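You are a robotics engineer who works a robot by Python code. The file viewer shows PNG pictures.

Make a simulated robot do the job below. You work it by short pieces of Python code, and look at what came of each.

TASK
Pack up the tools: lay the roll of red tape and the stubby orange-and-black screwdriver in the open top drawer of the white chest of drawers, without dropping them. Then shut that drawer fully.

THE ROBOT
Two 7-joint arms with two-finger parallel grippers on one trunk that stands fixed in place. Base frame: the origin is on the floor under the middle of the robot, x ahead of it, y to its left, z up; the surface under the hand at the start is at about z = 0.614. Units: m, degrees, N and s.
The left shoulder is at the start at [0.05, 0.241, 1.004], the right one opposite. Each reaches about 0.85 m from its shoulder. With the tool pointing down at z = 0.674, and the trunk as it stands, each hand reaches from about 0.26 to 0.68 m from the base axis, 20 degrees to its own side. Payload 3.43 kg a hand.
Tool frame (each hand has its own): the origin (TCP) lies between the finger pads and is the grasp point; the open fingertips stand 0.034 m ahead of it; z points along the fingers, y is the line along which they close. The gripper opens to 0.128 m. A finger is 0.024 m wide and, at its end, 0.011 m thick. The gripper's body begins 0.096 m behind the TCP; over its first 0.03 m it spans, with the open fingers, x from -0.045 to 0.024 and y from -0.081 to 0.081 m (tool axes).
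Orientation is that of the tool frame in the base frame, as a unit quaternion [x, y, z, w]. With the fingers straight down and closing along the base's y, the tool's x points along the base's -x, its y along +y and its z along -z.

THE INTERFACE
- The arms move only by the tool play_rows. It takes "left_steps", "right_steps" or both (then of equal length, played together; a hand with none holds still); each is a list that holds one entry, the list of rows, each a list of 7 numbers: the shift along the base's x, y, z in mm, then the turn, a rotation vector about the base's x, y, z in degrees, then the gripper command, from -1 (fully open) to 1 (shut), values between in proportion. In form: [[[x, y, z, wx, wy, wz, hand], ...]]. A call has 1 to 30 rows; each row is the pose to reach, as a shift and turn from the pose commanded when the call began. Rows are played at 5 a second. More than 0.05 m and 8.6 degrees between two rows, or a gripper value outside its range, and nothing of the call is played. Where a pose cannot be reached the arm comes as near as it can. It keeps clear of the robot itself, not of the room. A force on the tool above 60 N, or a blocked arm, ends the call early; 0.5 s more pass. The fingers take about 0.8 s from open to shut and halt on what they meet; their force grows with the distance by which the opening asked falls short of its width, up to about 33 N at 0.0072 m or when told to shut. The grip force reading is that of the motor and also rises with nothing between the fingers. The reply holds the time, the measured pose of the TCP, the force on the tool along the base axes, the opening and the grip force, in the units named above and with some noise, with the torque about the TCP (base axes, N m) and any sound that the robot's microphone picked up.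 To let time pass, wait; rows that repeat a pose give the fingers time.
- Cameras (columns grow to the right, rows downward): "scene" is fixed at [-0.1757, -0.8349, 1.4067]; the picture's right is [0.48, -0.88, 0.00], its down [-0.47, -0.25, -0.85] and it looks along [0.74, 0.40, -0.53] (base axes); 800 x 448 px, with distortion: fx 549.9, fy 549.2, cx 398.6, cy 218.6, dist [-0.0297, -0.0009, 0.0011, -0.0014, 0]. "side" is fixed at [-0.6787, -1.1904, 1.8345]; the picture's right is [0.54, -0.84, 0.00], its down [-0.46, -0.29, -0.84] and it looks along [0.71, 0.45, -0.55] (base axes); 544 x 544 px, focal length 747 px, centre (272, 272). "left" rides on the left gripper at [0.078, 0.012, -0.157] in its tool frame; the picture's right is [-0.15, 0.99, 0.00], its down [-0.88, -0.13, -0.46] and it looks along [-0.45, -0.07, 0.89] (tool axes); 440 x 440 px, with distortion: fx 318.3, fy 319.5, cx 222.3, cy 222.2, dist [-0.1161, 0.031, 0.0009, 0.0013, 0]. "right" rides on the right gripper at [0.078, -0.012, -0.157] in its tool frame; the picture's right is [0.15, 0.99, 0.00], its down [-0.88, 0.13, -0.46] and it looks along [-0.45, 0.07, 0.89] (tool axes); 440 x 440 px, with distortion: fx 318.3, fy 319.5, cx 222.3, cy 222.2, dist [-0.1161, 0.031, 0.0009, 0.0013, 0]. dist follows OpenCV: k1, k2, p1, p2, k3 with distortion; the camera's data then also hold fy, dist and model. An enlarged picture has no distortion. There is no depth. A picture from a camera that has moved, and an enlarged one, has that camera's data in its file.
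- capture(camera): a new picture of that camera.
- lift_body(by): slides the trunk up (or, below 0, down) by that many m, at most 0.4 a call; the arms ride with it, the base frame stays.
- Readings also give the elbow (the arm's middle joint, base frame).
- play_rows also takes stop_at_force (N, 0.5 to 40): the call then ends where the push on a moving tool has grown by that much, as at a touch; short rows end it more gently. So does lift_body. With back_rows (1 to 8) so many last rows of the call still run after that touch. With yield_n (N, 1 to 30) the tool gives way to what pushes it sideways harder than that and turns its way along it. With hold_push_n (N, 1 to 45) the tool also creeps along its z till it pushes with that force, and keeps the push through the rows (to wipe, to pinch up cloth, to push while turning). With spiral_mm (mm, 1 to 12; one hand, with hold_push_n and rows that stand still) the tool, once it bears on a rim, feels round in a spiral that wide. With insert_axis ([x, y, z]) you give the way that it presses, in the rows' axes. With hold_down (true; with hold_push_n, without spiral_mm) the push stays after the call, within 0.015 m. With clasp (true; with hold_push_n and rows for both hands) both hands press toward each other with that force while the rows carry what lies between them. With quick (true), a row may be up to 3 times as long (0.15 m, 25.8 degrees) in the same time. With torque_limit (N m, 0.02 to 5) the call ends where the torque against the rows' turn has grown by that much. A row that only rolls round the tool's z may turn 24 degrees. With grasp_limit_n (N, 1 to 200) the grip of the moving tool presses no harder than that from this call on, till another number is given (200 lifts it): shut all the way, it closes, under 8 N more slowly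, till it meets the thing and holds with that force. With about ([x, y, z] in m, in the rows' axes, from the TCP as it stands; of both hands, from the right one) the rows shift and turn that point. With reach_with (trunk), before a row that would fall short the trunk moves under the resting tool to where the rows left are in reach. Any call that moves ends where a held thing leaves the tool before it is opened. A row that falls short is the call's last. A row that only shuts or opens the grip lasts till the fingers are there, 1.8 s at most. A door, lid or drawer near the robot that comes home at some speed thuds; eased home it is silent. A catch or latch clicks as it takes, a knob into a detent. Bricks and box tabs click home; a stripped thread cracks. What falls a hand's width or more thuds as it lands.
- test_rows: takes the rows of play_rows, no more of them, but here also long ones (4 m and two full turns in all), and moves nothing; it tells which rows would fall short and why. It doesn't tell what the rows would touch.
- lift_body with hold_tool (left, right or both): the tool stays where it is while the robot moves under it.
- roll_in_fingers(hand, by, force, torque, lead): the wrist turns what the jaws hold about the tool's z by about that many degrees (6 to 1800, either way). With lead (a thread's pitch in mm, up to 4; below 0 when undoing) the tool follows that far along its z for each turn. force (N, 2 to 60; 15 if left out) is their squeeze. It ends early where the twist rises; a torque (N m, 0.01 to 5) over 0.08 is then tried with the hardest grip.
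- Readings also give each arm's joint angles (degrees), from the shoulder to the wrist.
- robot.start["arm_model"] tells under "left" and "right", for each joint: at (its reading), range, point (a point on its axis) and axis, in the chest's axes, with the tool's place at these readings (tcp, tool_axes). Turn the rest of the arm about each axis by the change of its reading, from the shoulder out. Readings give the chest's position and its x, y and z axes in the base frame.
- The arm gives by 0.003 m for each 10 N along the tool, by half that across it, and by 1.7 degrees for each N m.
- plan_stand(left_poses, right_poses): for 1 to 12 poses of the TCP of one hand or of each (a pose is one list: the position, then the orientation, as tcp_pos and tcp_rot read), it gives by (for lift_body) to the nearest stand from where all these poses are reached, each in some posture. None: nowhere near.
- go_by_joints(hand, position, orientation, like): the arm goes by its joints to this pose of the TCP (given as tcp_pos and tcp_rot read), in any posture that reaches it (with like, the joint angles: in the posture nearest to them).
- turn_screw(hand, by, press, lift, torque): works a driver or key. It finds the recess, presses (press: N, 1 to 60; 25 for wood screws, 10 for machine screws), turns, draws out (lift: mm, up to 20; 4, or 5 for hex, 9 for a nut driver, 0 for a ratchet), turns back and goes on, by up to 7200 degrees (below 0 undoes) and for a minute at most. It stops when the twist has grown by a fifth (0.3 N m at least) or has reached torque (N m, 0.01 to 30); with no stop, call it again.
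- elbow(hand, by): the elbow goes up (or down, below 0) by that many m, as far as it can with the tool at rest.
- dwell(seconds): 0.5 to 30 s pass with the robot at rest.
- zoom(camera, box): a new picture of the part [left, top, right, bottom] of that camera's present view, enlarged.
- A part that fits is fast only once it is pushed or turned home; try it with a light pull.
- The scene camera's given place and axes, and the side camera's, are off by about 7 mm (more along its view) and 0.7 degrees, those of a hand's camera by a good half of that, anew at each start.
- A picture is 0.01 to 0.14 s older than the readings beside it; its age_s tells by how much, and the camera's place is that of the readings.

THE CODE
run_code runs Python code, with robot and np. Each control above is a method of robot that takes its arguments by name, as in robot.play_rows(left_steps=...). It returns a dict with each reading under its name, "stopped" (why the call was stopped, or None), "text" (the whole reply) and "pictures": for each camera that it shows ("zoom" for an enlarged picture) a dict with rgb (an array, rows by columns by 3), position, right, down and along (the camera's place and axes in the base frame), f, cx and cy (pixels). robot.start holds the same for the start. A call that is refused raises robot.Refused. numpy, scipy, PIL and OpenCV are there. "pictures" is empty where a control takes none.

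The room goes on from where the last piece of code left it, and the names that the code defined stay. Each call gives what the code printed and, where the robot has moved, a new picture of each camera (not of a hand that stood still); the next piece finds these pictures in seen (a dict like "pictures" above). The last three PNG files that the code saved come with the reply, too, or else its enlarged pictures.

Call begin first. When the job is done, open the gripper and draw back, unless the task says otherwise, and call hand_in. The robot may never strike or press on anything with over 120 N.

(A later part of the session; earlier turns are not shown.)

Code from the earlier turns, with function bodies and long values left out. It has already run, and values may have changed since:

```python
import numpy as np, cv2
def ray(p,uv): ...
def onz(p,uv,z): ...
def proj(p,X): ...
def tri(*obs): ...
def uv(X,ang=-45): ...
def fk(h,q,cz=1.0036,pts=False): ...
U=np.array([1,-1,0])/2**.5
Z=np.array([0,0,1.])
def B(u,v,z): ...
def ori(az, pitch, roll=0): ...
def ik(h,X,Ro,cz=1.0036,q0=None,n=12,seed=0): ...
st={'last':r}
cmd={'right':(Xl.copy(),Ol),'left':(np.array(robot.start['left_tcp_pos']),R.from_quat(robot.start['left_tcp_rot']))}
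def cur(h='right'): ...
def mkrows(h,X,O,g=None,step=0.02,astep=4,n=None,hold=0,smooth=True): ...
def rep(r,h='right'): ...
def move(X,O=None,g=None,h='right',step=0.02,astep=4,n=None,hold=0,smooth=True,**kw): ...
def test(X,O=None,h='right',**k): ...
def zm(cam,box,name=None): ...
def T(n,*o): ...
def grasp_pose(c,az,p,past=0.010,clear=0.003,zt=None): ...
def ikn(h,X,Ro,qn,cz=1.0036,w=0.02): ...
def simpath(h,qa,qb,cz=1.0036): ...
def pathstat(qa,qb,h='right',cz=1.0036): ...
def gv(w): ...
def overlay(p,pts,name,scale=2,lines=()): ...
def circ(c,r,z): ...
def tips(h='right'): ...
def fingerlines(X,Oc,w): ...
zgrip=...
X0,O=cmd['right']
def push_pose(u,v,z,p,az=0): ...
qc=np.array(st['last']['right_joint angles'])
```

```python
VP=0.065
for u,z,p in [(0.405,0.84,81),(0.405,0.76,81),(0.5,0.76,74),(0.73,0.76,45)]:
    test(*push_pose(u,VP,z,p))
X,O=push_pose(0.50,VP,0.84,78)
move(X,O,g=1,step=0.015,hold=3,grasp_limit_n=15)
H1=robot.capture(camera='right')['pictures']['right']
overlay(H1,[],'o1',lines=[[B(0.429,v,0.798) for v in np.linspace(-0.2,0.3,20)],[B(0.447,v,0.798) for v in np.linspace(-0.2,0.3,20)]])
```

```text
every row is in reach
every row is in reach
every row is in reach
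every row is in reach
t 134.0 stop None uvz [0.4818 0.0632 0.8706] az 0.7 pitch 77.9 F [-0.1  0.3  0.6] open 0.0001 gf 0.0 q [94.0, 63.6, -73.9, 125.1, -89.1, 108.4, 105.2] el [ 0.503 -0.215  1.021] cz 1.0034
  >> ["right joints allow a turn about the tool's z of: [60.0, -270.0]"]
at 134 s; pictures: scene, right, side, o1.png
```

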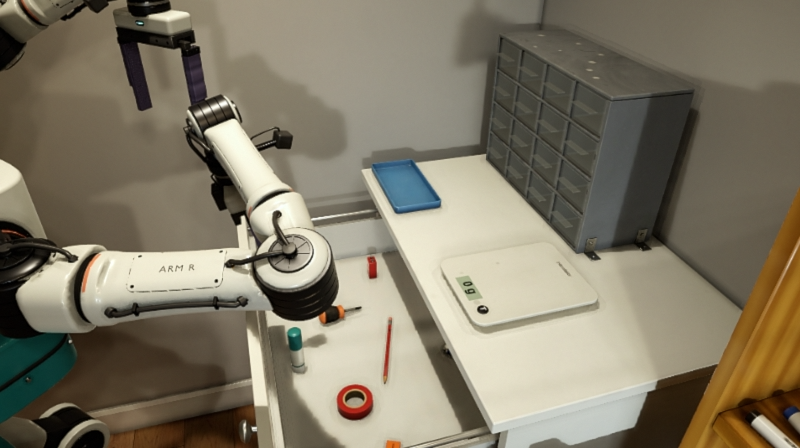

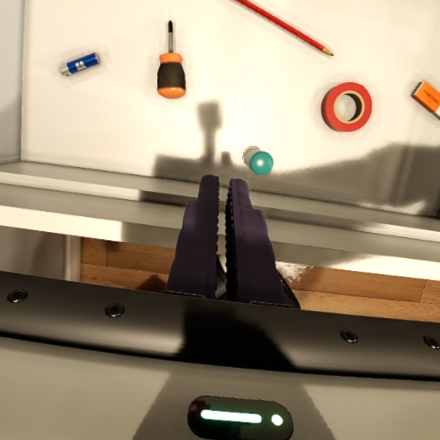

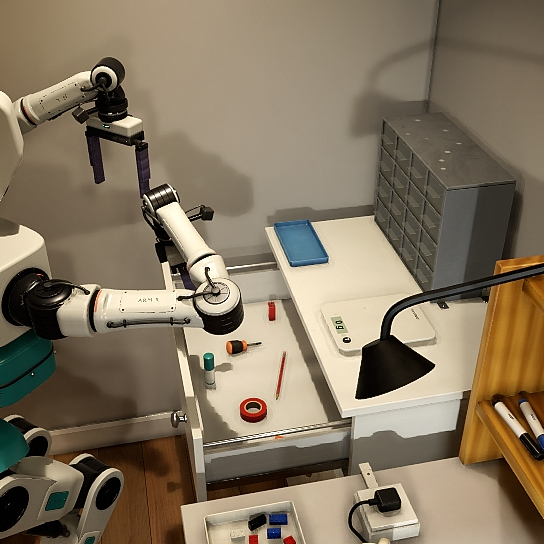

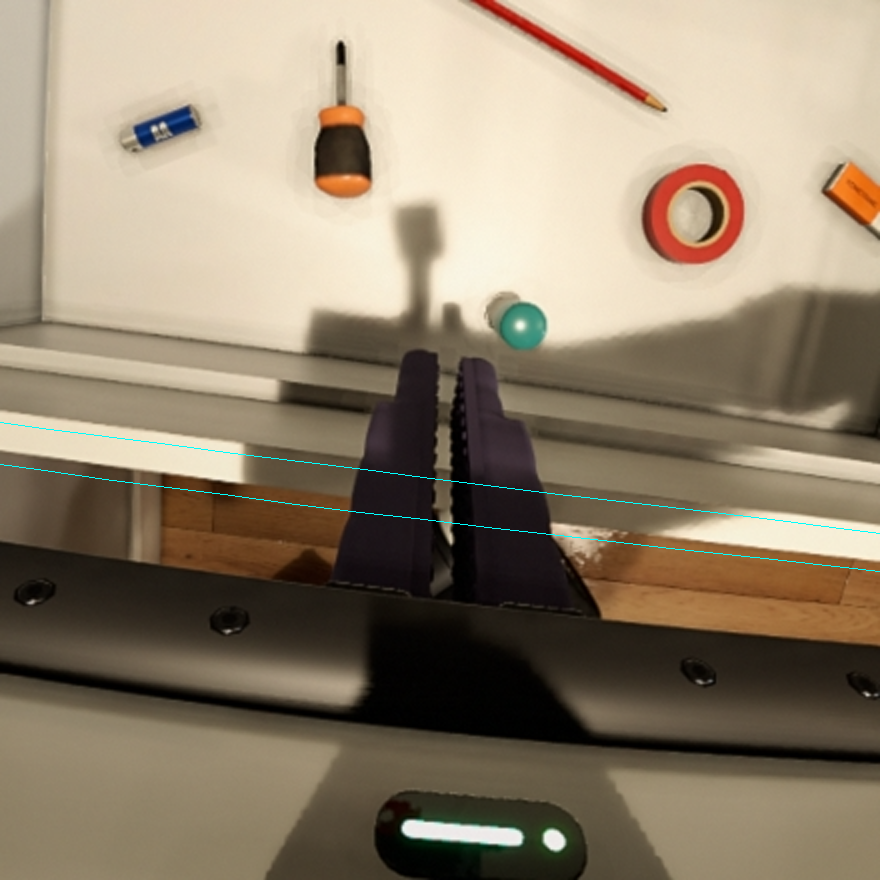

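```python
X,O=push_pose(0.412,VP,0.835,81);move(X,O,step=0.012)
X,O=push_pose(0.412,VP,0.765,81);move(X,O,step=0.005,stop_at_force=5)
def tipu():
    X,Oc=cur();return uv(X+Oc.apply([0.012,0,0.034]))
print(tipu())
if not st['last']['stopped']:
    X,O=push_pose(0.445,VP,0.765,81);move(X,O,step=0.002,smooth=False,stop_at_force=3)
print(tipu())
```

```text
t 136.1 stop None uvz [0.3952 0.0634 0.8665] az 0.9 pitch 80.6 F [ 0.4 -0.1 -0.1] open 0.0002 gf 0.1 q [98.3, 58.0, -76.3, 135.9, -79.8, 106.3, 123.6] el [ 0.511 -0.189  1.036] cz 1.0064
  >> ["right joints allow a turn about the tool's z of: [50.0, -290.0]"]
t 139.5 stop None uvz [0.3958 0.0648 0.7972] az -0.1 pitch 80.7 F [0.  0.  0.2] open 0.0002 gf 0.1 q [88.7, 59.2, -82.6, 138.9, -93.5, 100.0, 124.0] el [ 0.508 -0.194  1.003] cz 1.0064
  >> ["right joints allow a turn about the tool's z of: [40.0, -290.0]"]
[0.4131 0.0648 0.7656]
t 142.2 stop stopped in row 11 (right hand): the force on the tool changed by as much as was asked; the commanded pose now lies on the row's line, as far along as the tool got uvz [0.4127 0.0652 0.7955] az -0.3 pitch 80.8 F [-0.4  0.1 -0.6] open 0.0002 gf 0.1 q [88.1, 61.5, -82.5, 136.7, -94.4, 99.3, 119.6] el [ 0.508 -0.205  1.   ] cz 1.0064
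  >> ["right joints allow a turn about the tool's z of: [50.0, -290.0]", "stopped in row 11 (right hand): the force on the tool changed by as much as was asked; the commanded pose now lies on the row's line, as far along as the tool got"]
[0.43   0.0651 0.7639]
at 142 s; pictures: scene, right, side
```

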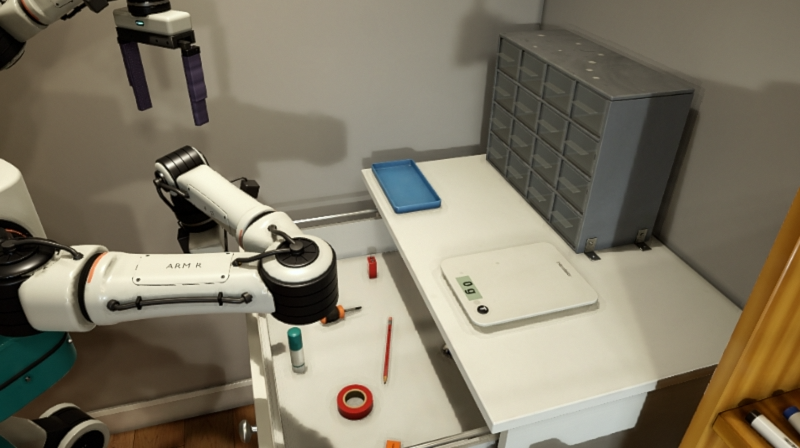

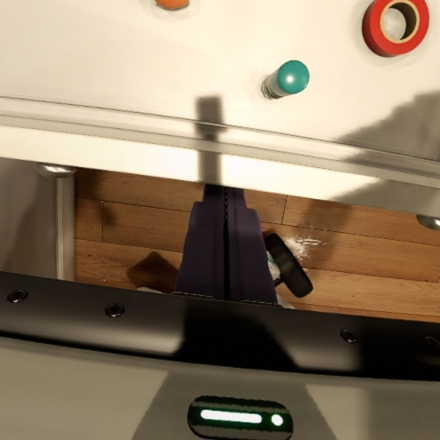

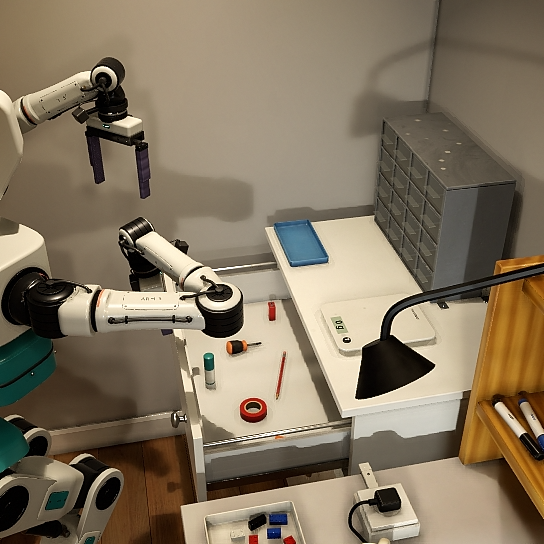

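```python
def push(u0,p0,u1,p1,n=30,z=0.765,F=25):
    X0,O0=cmd['right'];rows=[]
    ss=np.arange(1,n+1)/n;ss=0.5*ss+0.5*(1-np.cos(np.pi*ss))/2
    for s in ss:
        X,O=push_pose(u0+(u1-u0)*s,VP,z,p0+(p1-p0)*s)
        rows.append([float(a) for a in np.r_[(X-X0)*1000,np.degrees((O*O0.inv()).as_rotvec()),1]])
    t=robot.test_rows(right_steps=[rows])['text'];print(t)
    if 'every row' not in t: return
    r=robot.play_rows(right_steps=[rows],stop_at_force=F);st['last']=r
    cmd['right']=cur() if r['stopped'] else (X,O)
    rep(r);print('tip',tipu())
push(0.430,81,0.53,72)
```

```text
every row is in reach
t 148.6 stop None uvz [0.5052 0.065  0.7943] az 0.1 pitch 72.3 F [-4.4  1.8  0.1] open 0.0001 gf 0.0 q [87.0, 66.2, -83.6, 128.1, -105.7, 98.4, 104.8] el [ 0.503 -0.23   1.   ] cz 1.0064
  >> ["right joints allow a turn about the tool's z of: [70.0, -280.0]"]
tip [0.527  0.0651 0.7656]
at 149 s; pictures: scene, right, side
```

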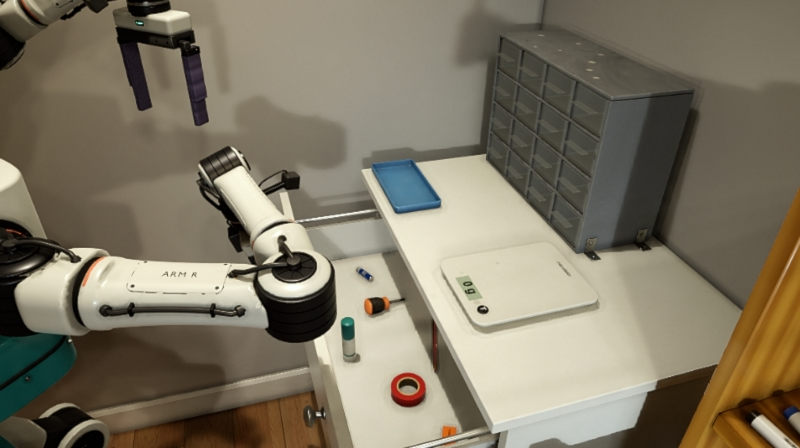

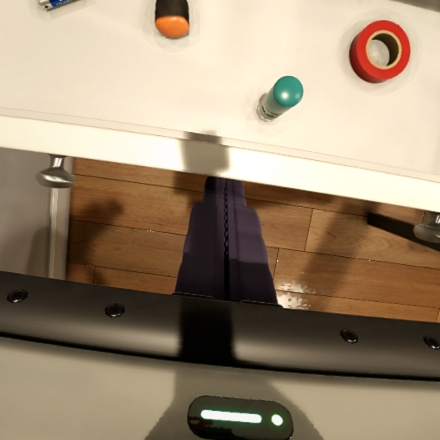

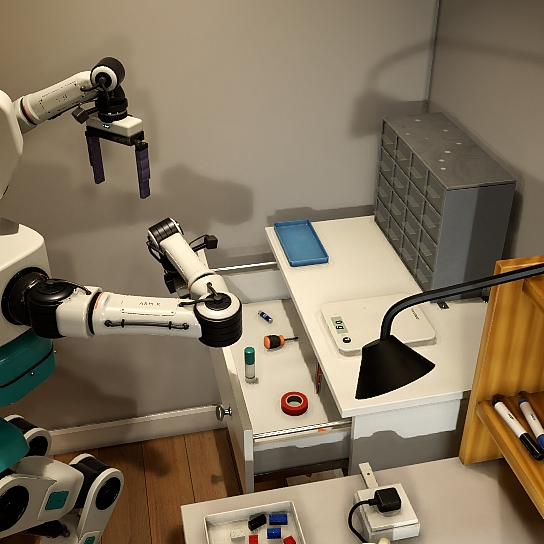

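```python
push(0.53,72,0.62,56,F=20)
if not st['last']['stopped']: push(0.62,56,0.68,45,n=22,F=15)
```

```text
every row is in reach
t 155.1 stop None uvz [0.5897 0.0641 0.7873] az 0.1 pitch 56.6 F [-3.5  1.4 -1.3] open 0.0001 gf 0.0 q [86.7, 67.2, -90.0, 123.7, -125.4, 94.8, 100.3] el [ 0.498 -0.233  0.996] cz 1.0034
  >> ["right joints allow a turn about the tool's z of: [70.0, -280.0]"]
tip [0.6184 0.0642 0.7655]
every row is in reach
t 160.0 stop None uvz [0.6445 0.0643 0.7811] az 0.4 pitch 45.3 F [-3.5  1.  -0.7] open 0.0 gf 0.0 q [83.3, 67.3, -92.9, 119.5, -140.9, 90.4, 99.9] el [ 0.5   -0.233  0.985] cz 1.0034
  >> ["right joints allow a turn about the tool's z of: [80.0, -290.0]"]
tip [0.677  0.0645 0.7654]
at 160 s; pictures: scene, right, side
```

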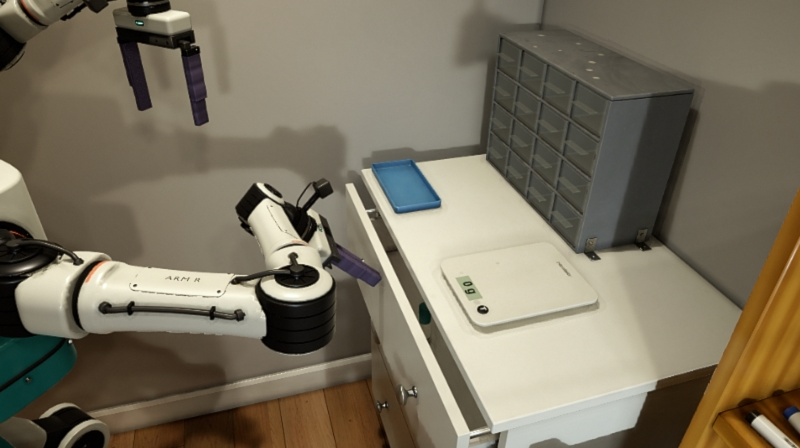

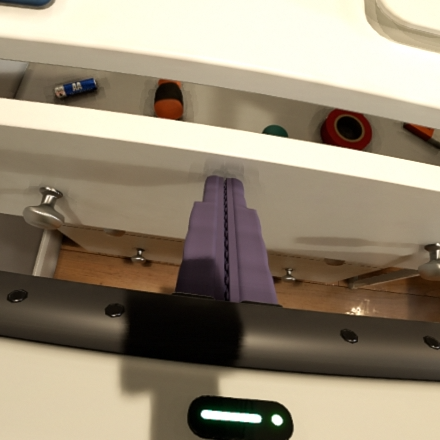

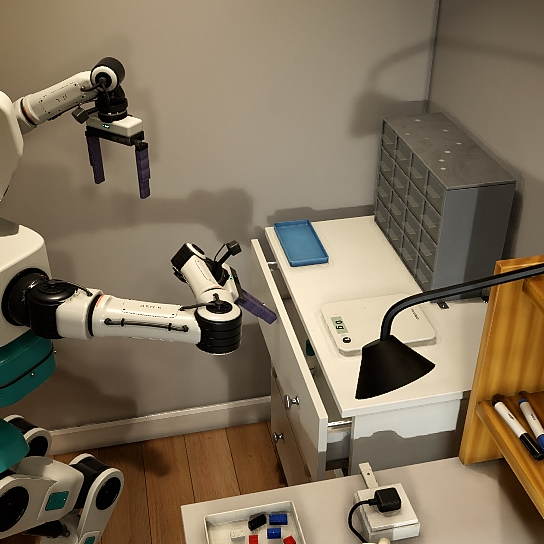

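```python
push(0.68,45,0.735,43,n=30,F=12)
zm('scene',[330,160,560,448],'o1');zm('side',[250,360,400,510],'o2');
```

```text
every row is in reach
t 166.4 stop None uvz [0.6971 0.0639 0.7784] az -0.2 pitch 43.5 F [-11.2  -0.1   2.3] open 0.0001 gf 0.1 q [82.3, 66.6, -93.0, 109.8, -143.2, 83.4, 95.1] el [ 0.503 -0.232  0.988] cz 1.0066
  >> ["right joints allow a turn about the tool's z of: [80.0, -280.0]", 'heard: click']
tip [0.73   0.0639 0.7637]
at 166 s; pictures: scene, right, side, o1.png, o2.png
```

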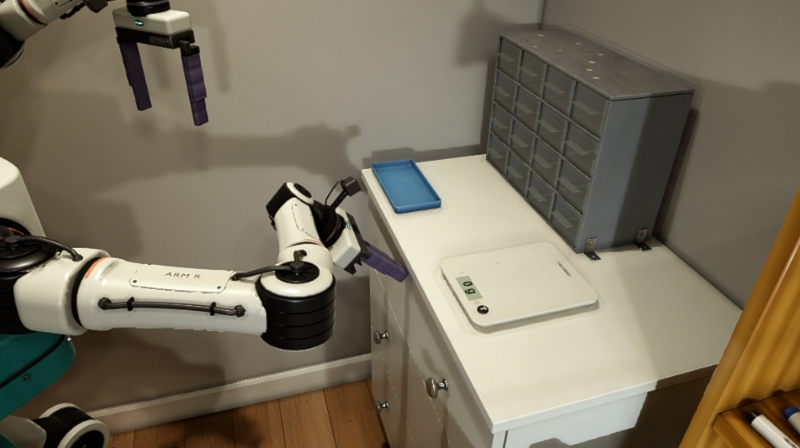

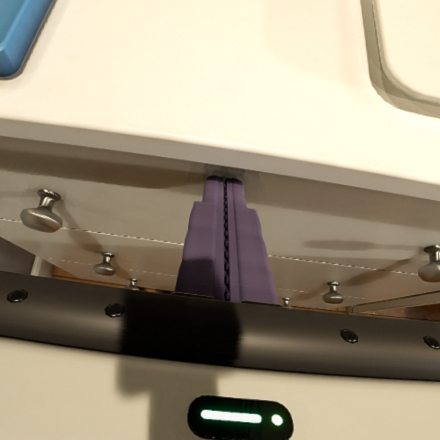

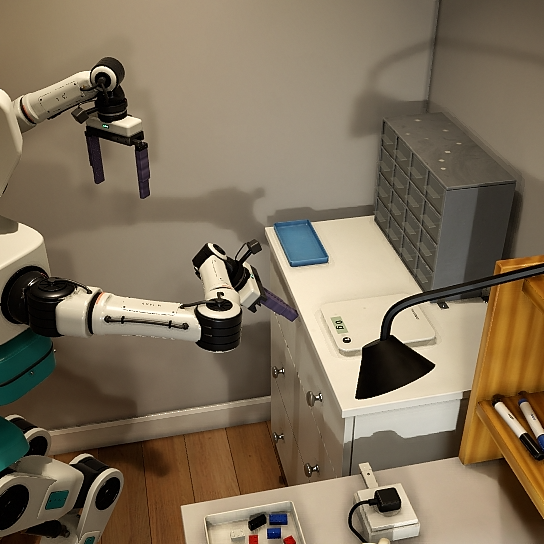

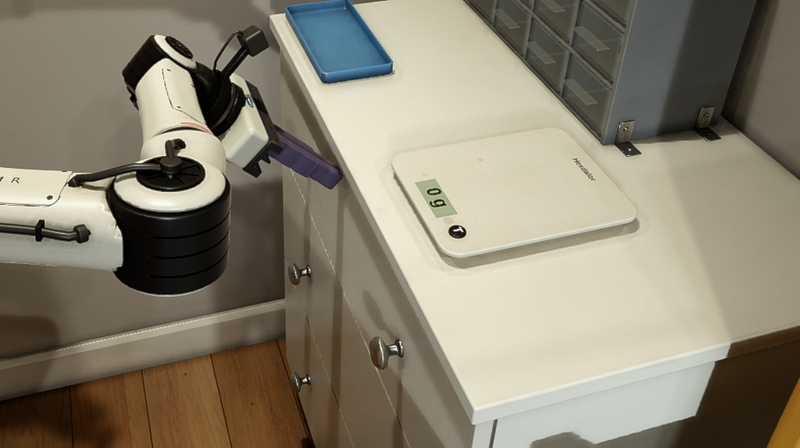

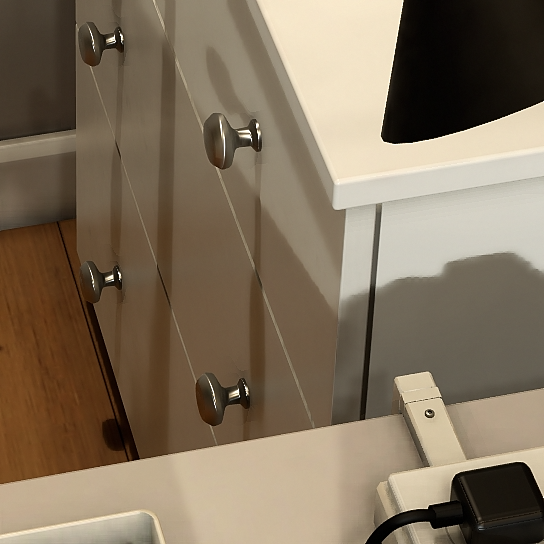

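```python
X0,O=cmd['right']
move(X0+U*0.002,n=3,hold=2,stop_at_force=10);print(tipu())
move(X0-U*0.02,step=0.005)
move(B(0.60,0.04,0.82),ori(0,43),step=0.015)
move(B(0.58,0.0,0.88),ori(0,43),g=-1,step=0.015,hold=5)
r=robot.dwell(seconds=2);rep(r)
zm('side',[260,360,400,500],'o1');zm('scene',[350,300,560,448],'o2');
```

```text
t 167.6 stop None uvz [0.6971 0.064  0.7785] az -0.2 pitch 43.8 F [-14.8  -2.5   2.9] open 0.0001 gf 0.0 q [82.4, 66.5, -93.0, 109.6, -142.9, 83.4, 94.9] el [ 0.499 -0.231  0.987] cz 1.0065
  >> ["right joints allow a turn about the tool's z of: [80.0, -280.0]"]
[0.73   0.0639 0.7637]
t 168.8 stop None uvz [0.6872 0.0648 0.7813] az -0.1 pitch 43.2 F [0.2 0.4 0.3] open 0.0002 gf 0.0 q [82.0, 66.7, -92.8, 111.9, -143.9, 85.0, 96.5] el [ 0.498 -0.231  0.988] cz 1.0087
  >> ["right joints allow a turn about the tool's z of: [80.0, -280.0]"]
t 170.6 stop None uvz [0.6061 0.0404 0.8227] az 0.5 pitch 42.3 F [-0.3  0.8  0.1] open 0.0002 gf 0.0 q [83.9, 71.3, -89.3, 131.7, -141.1, 99.4, 102.7] el [ 0.493 -0.256  0.996] cz 1.0087
  >> ["right joints allow a turn about the tool's z of: [70.0, -290.0]"]
t 172.7 stop None uvz [0.5811 0.0013 0.8792] az -0.1 pitch 43.0 F [ 0.6 -0.4 -0.4] open 0.128 gf 0.1 q [90.1, 78.5, -82.0, 140.0, -130.4, 105.9, 97.8] el [ 0.476 -0.29   1.01 ] cz 1.0087
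  >> ["right joints allow a turn about the tool's z of: [70.0, -270.0]"]
t 174.7 stop None uvz [0.5811 0.0013 0.8792] az -0.1 pitch 43.0 F [0.  0.1 0. ] open 0.128 gf 0.1 q [90.1, 78.5, -82.0, 140.0, -130.4, 105.9, 97.8] el [ 0.476 -0.29   1.01 ] cz 1.0087
at 175 s; pictures: scene, right, side, o1.png, o2.png
```

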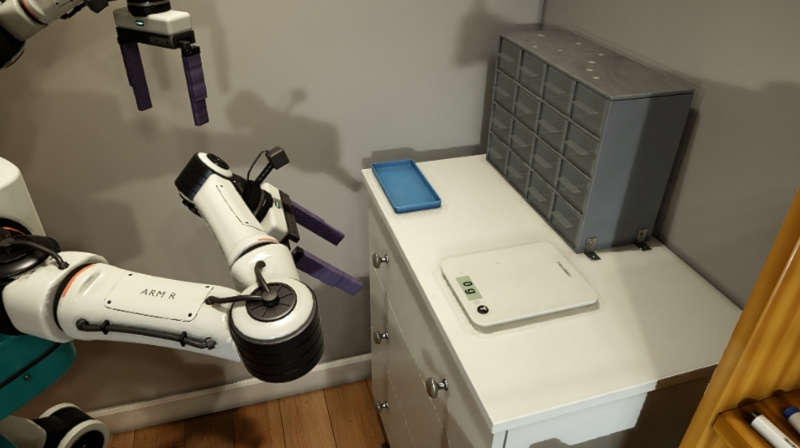

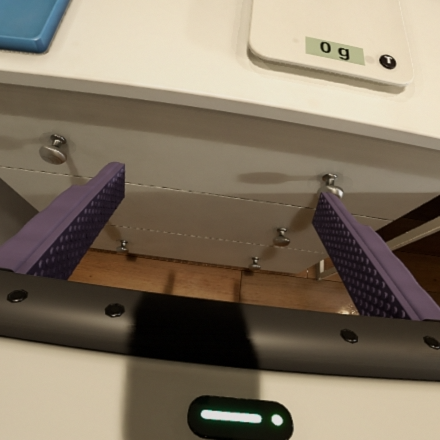

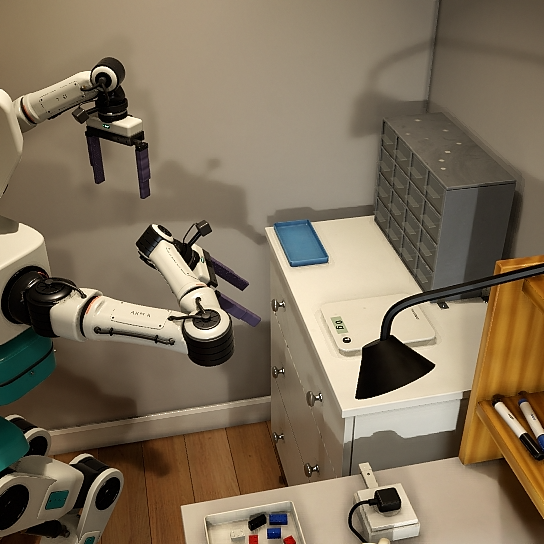

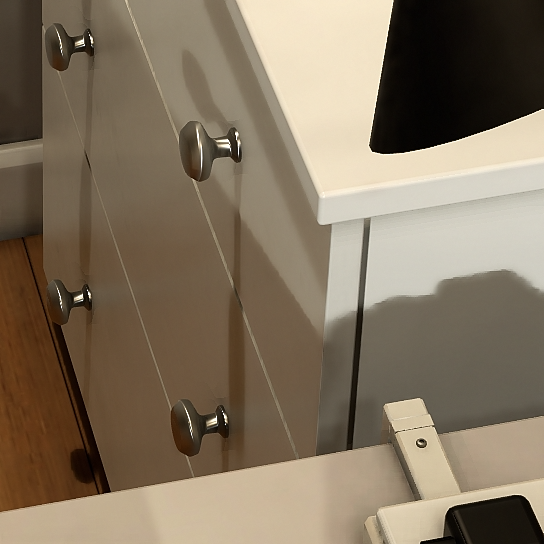

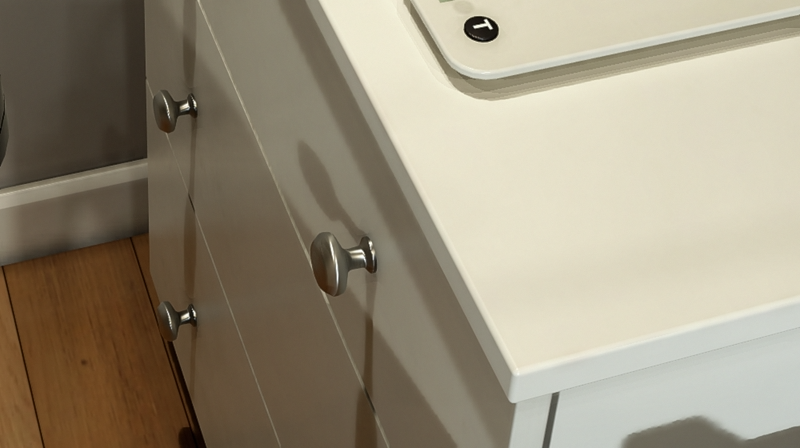

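Request:
hand_in()

```text
Handed in.
```

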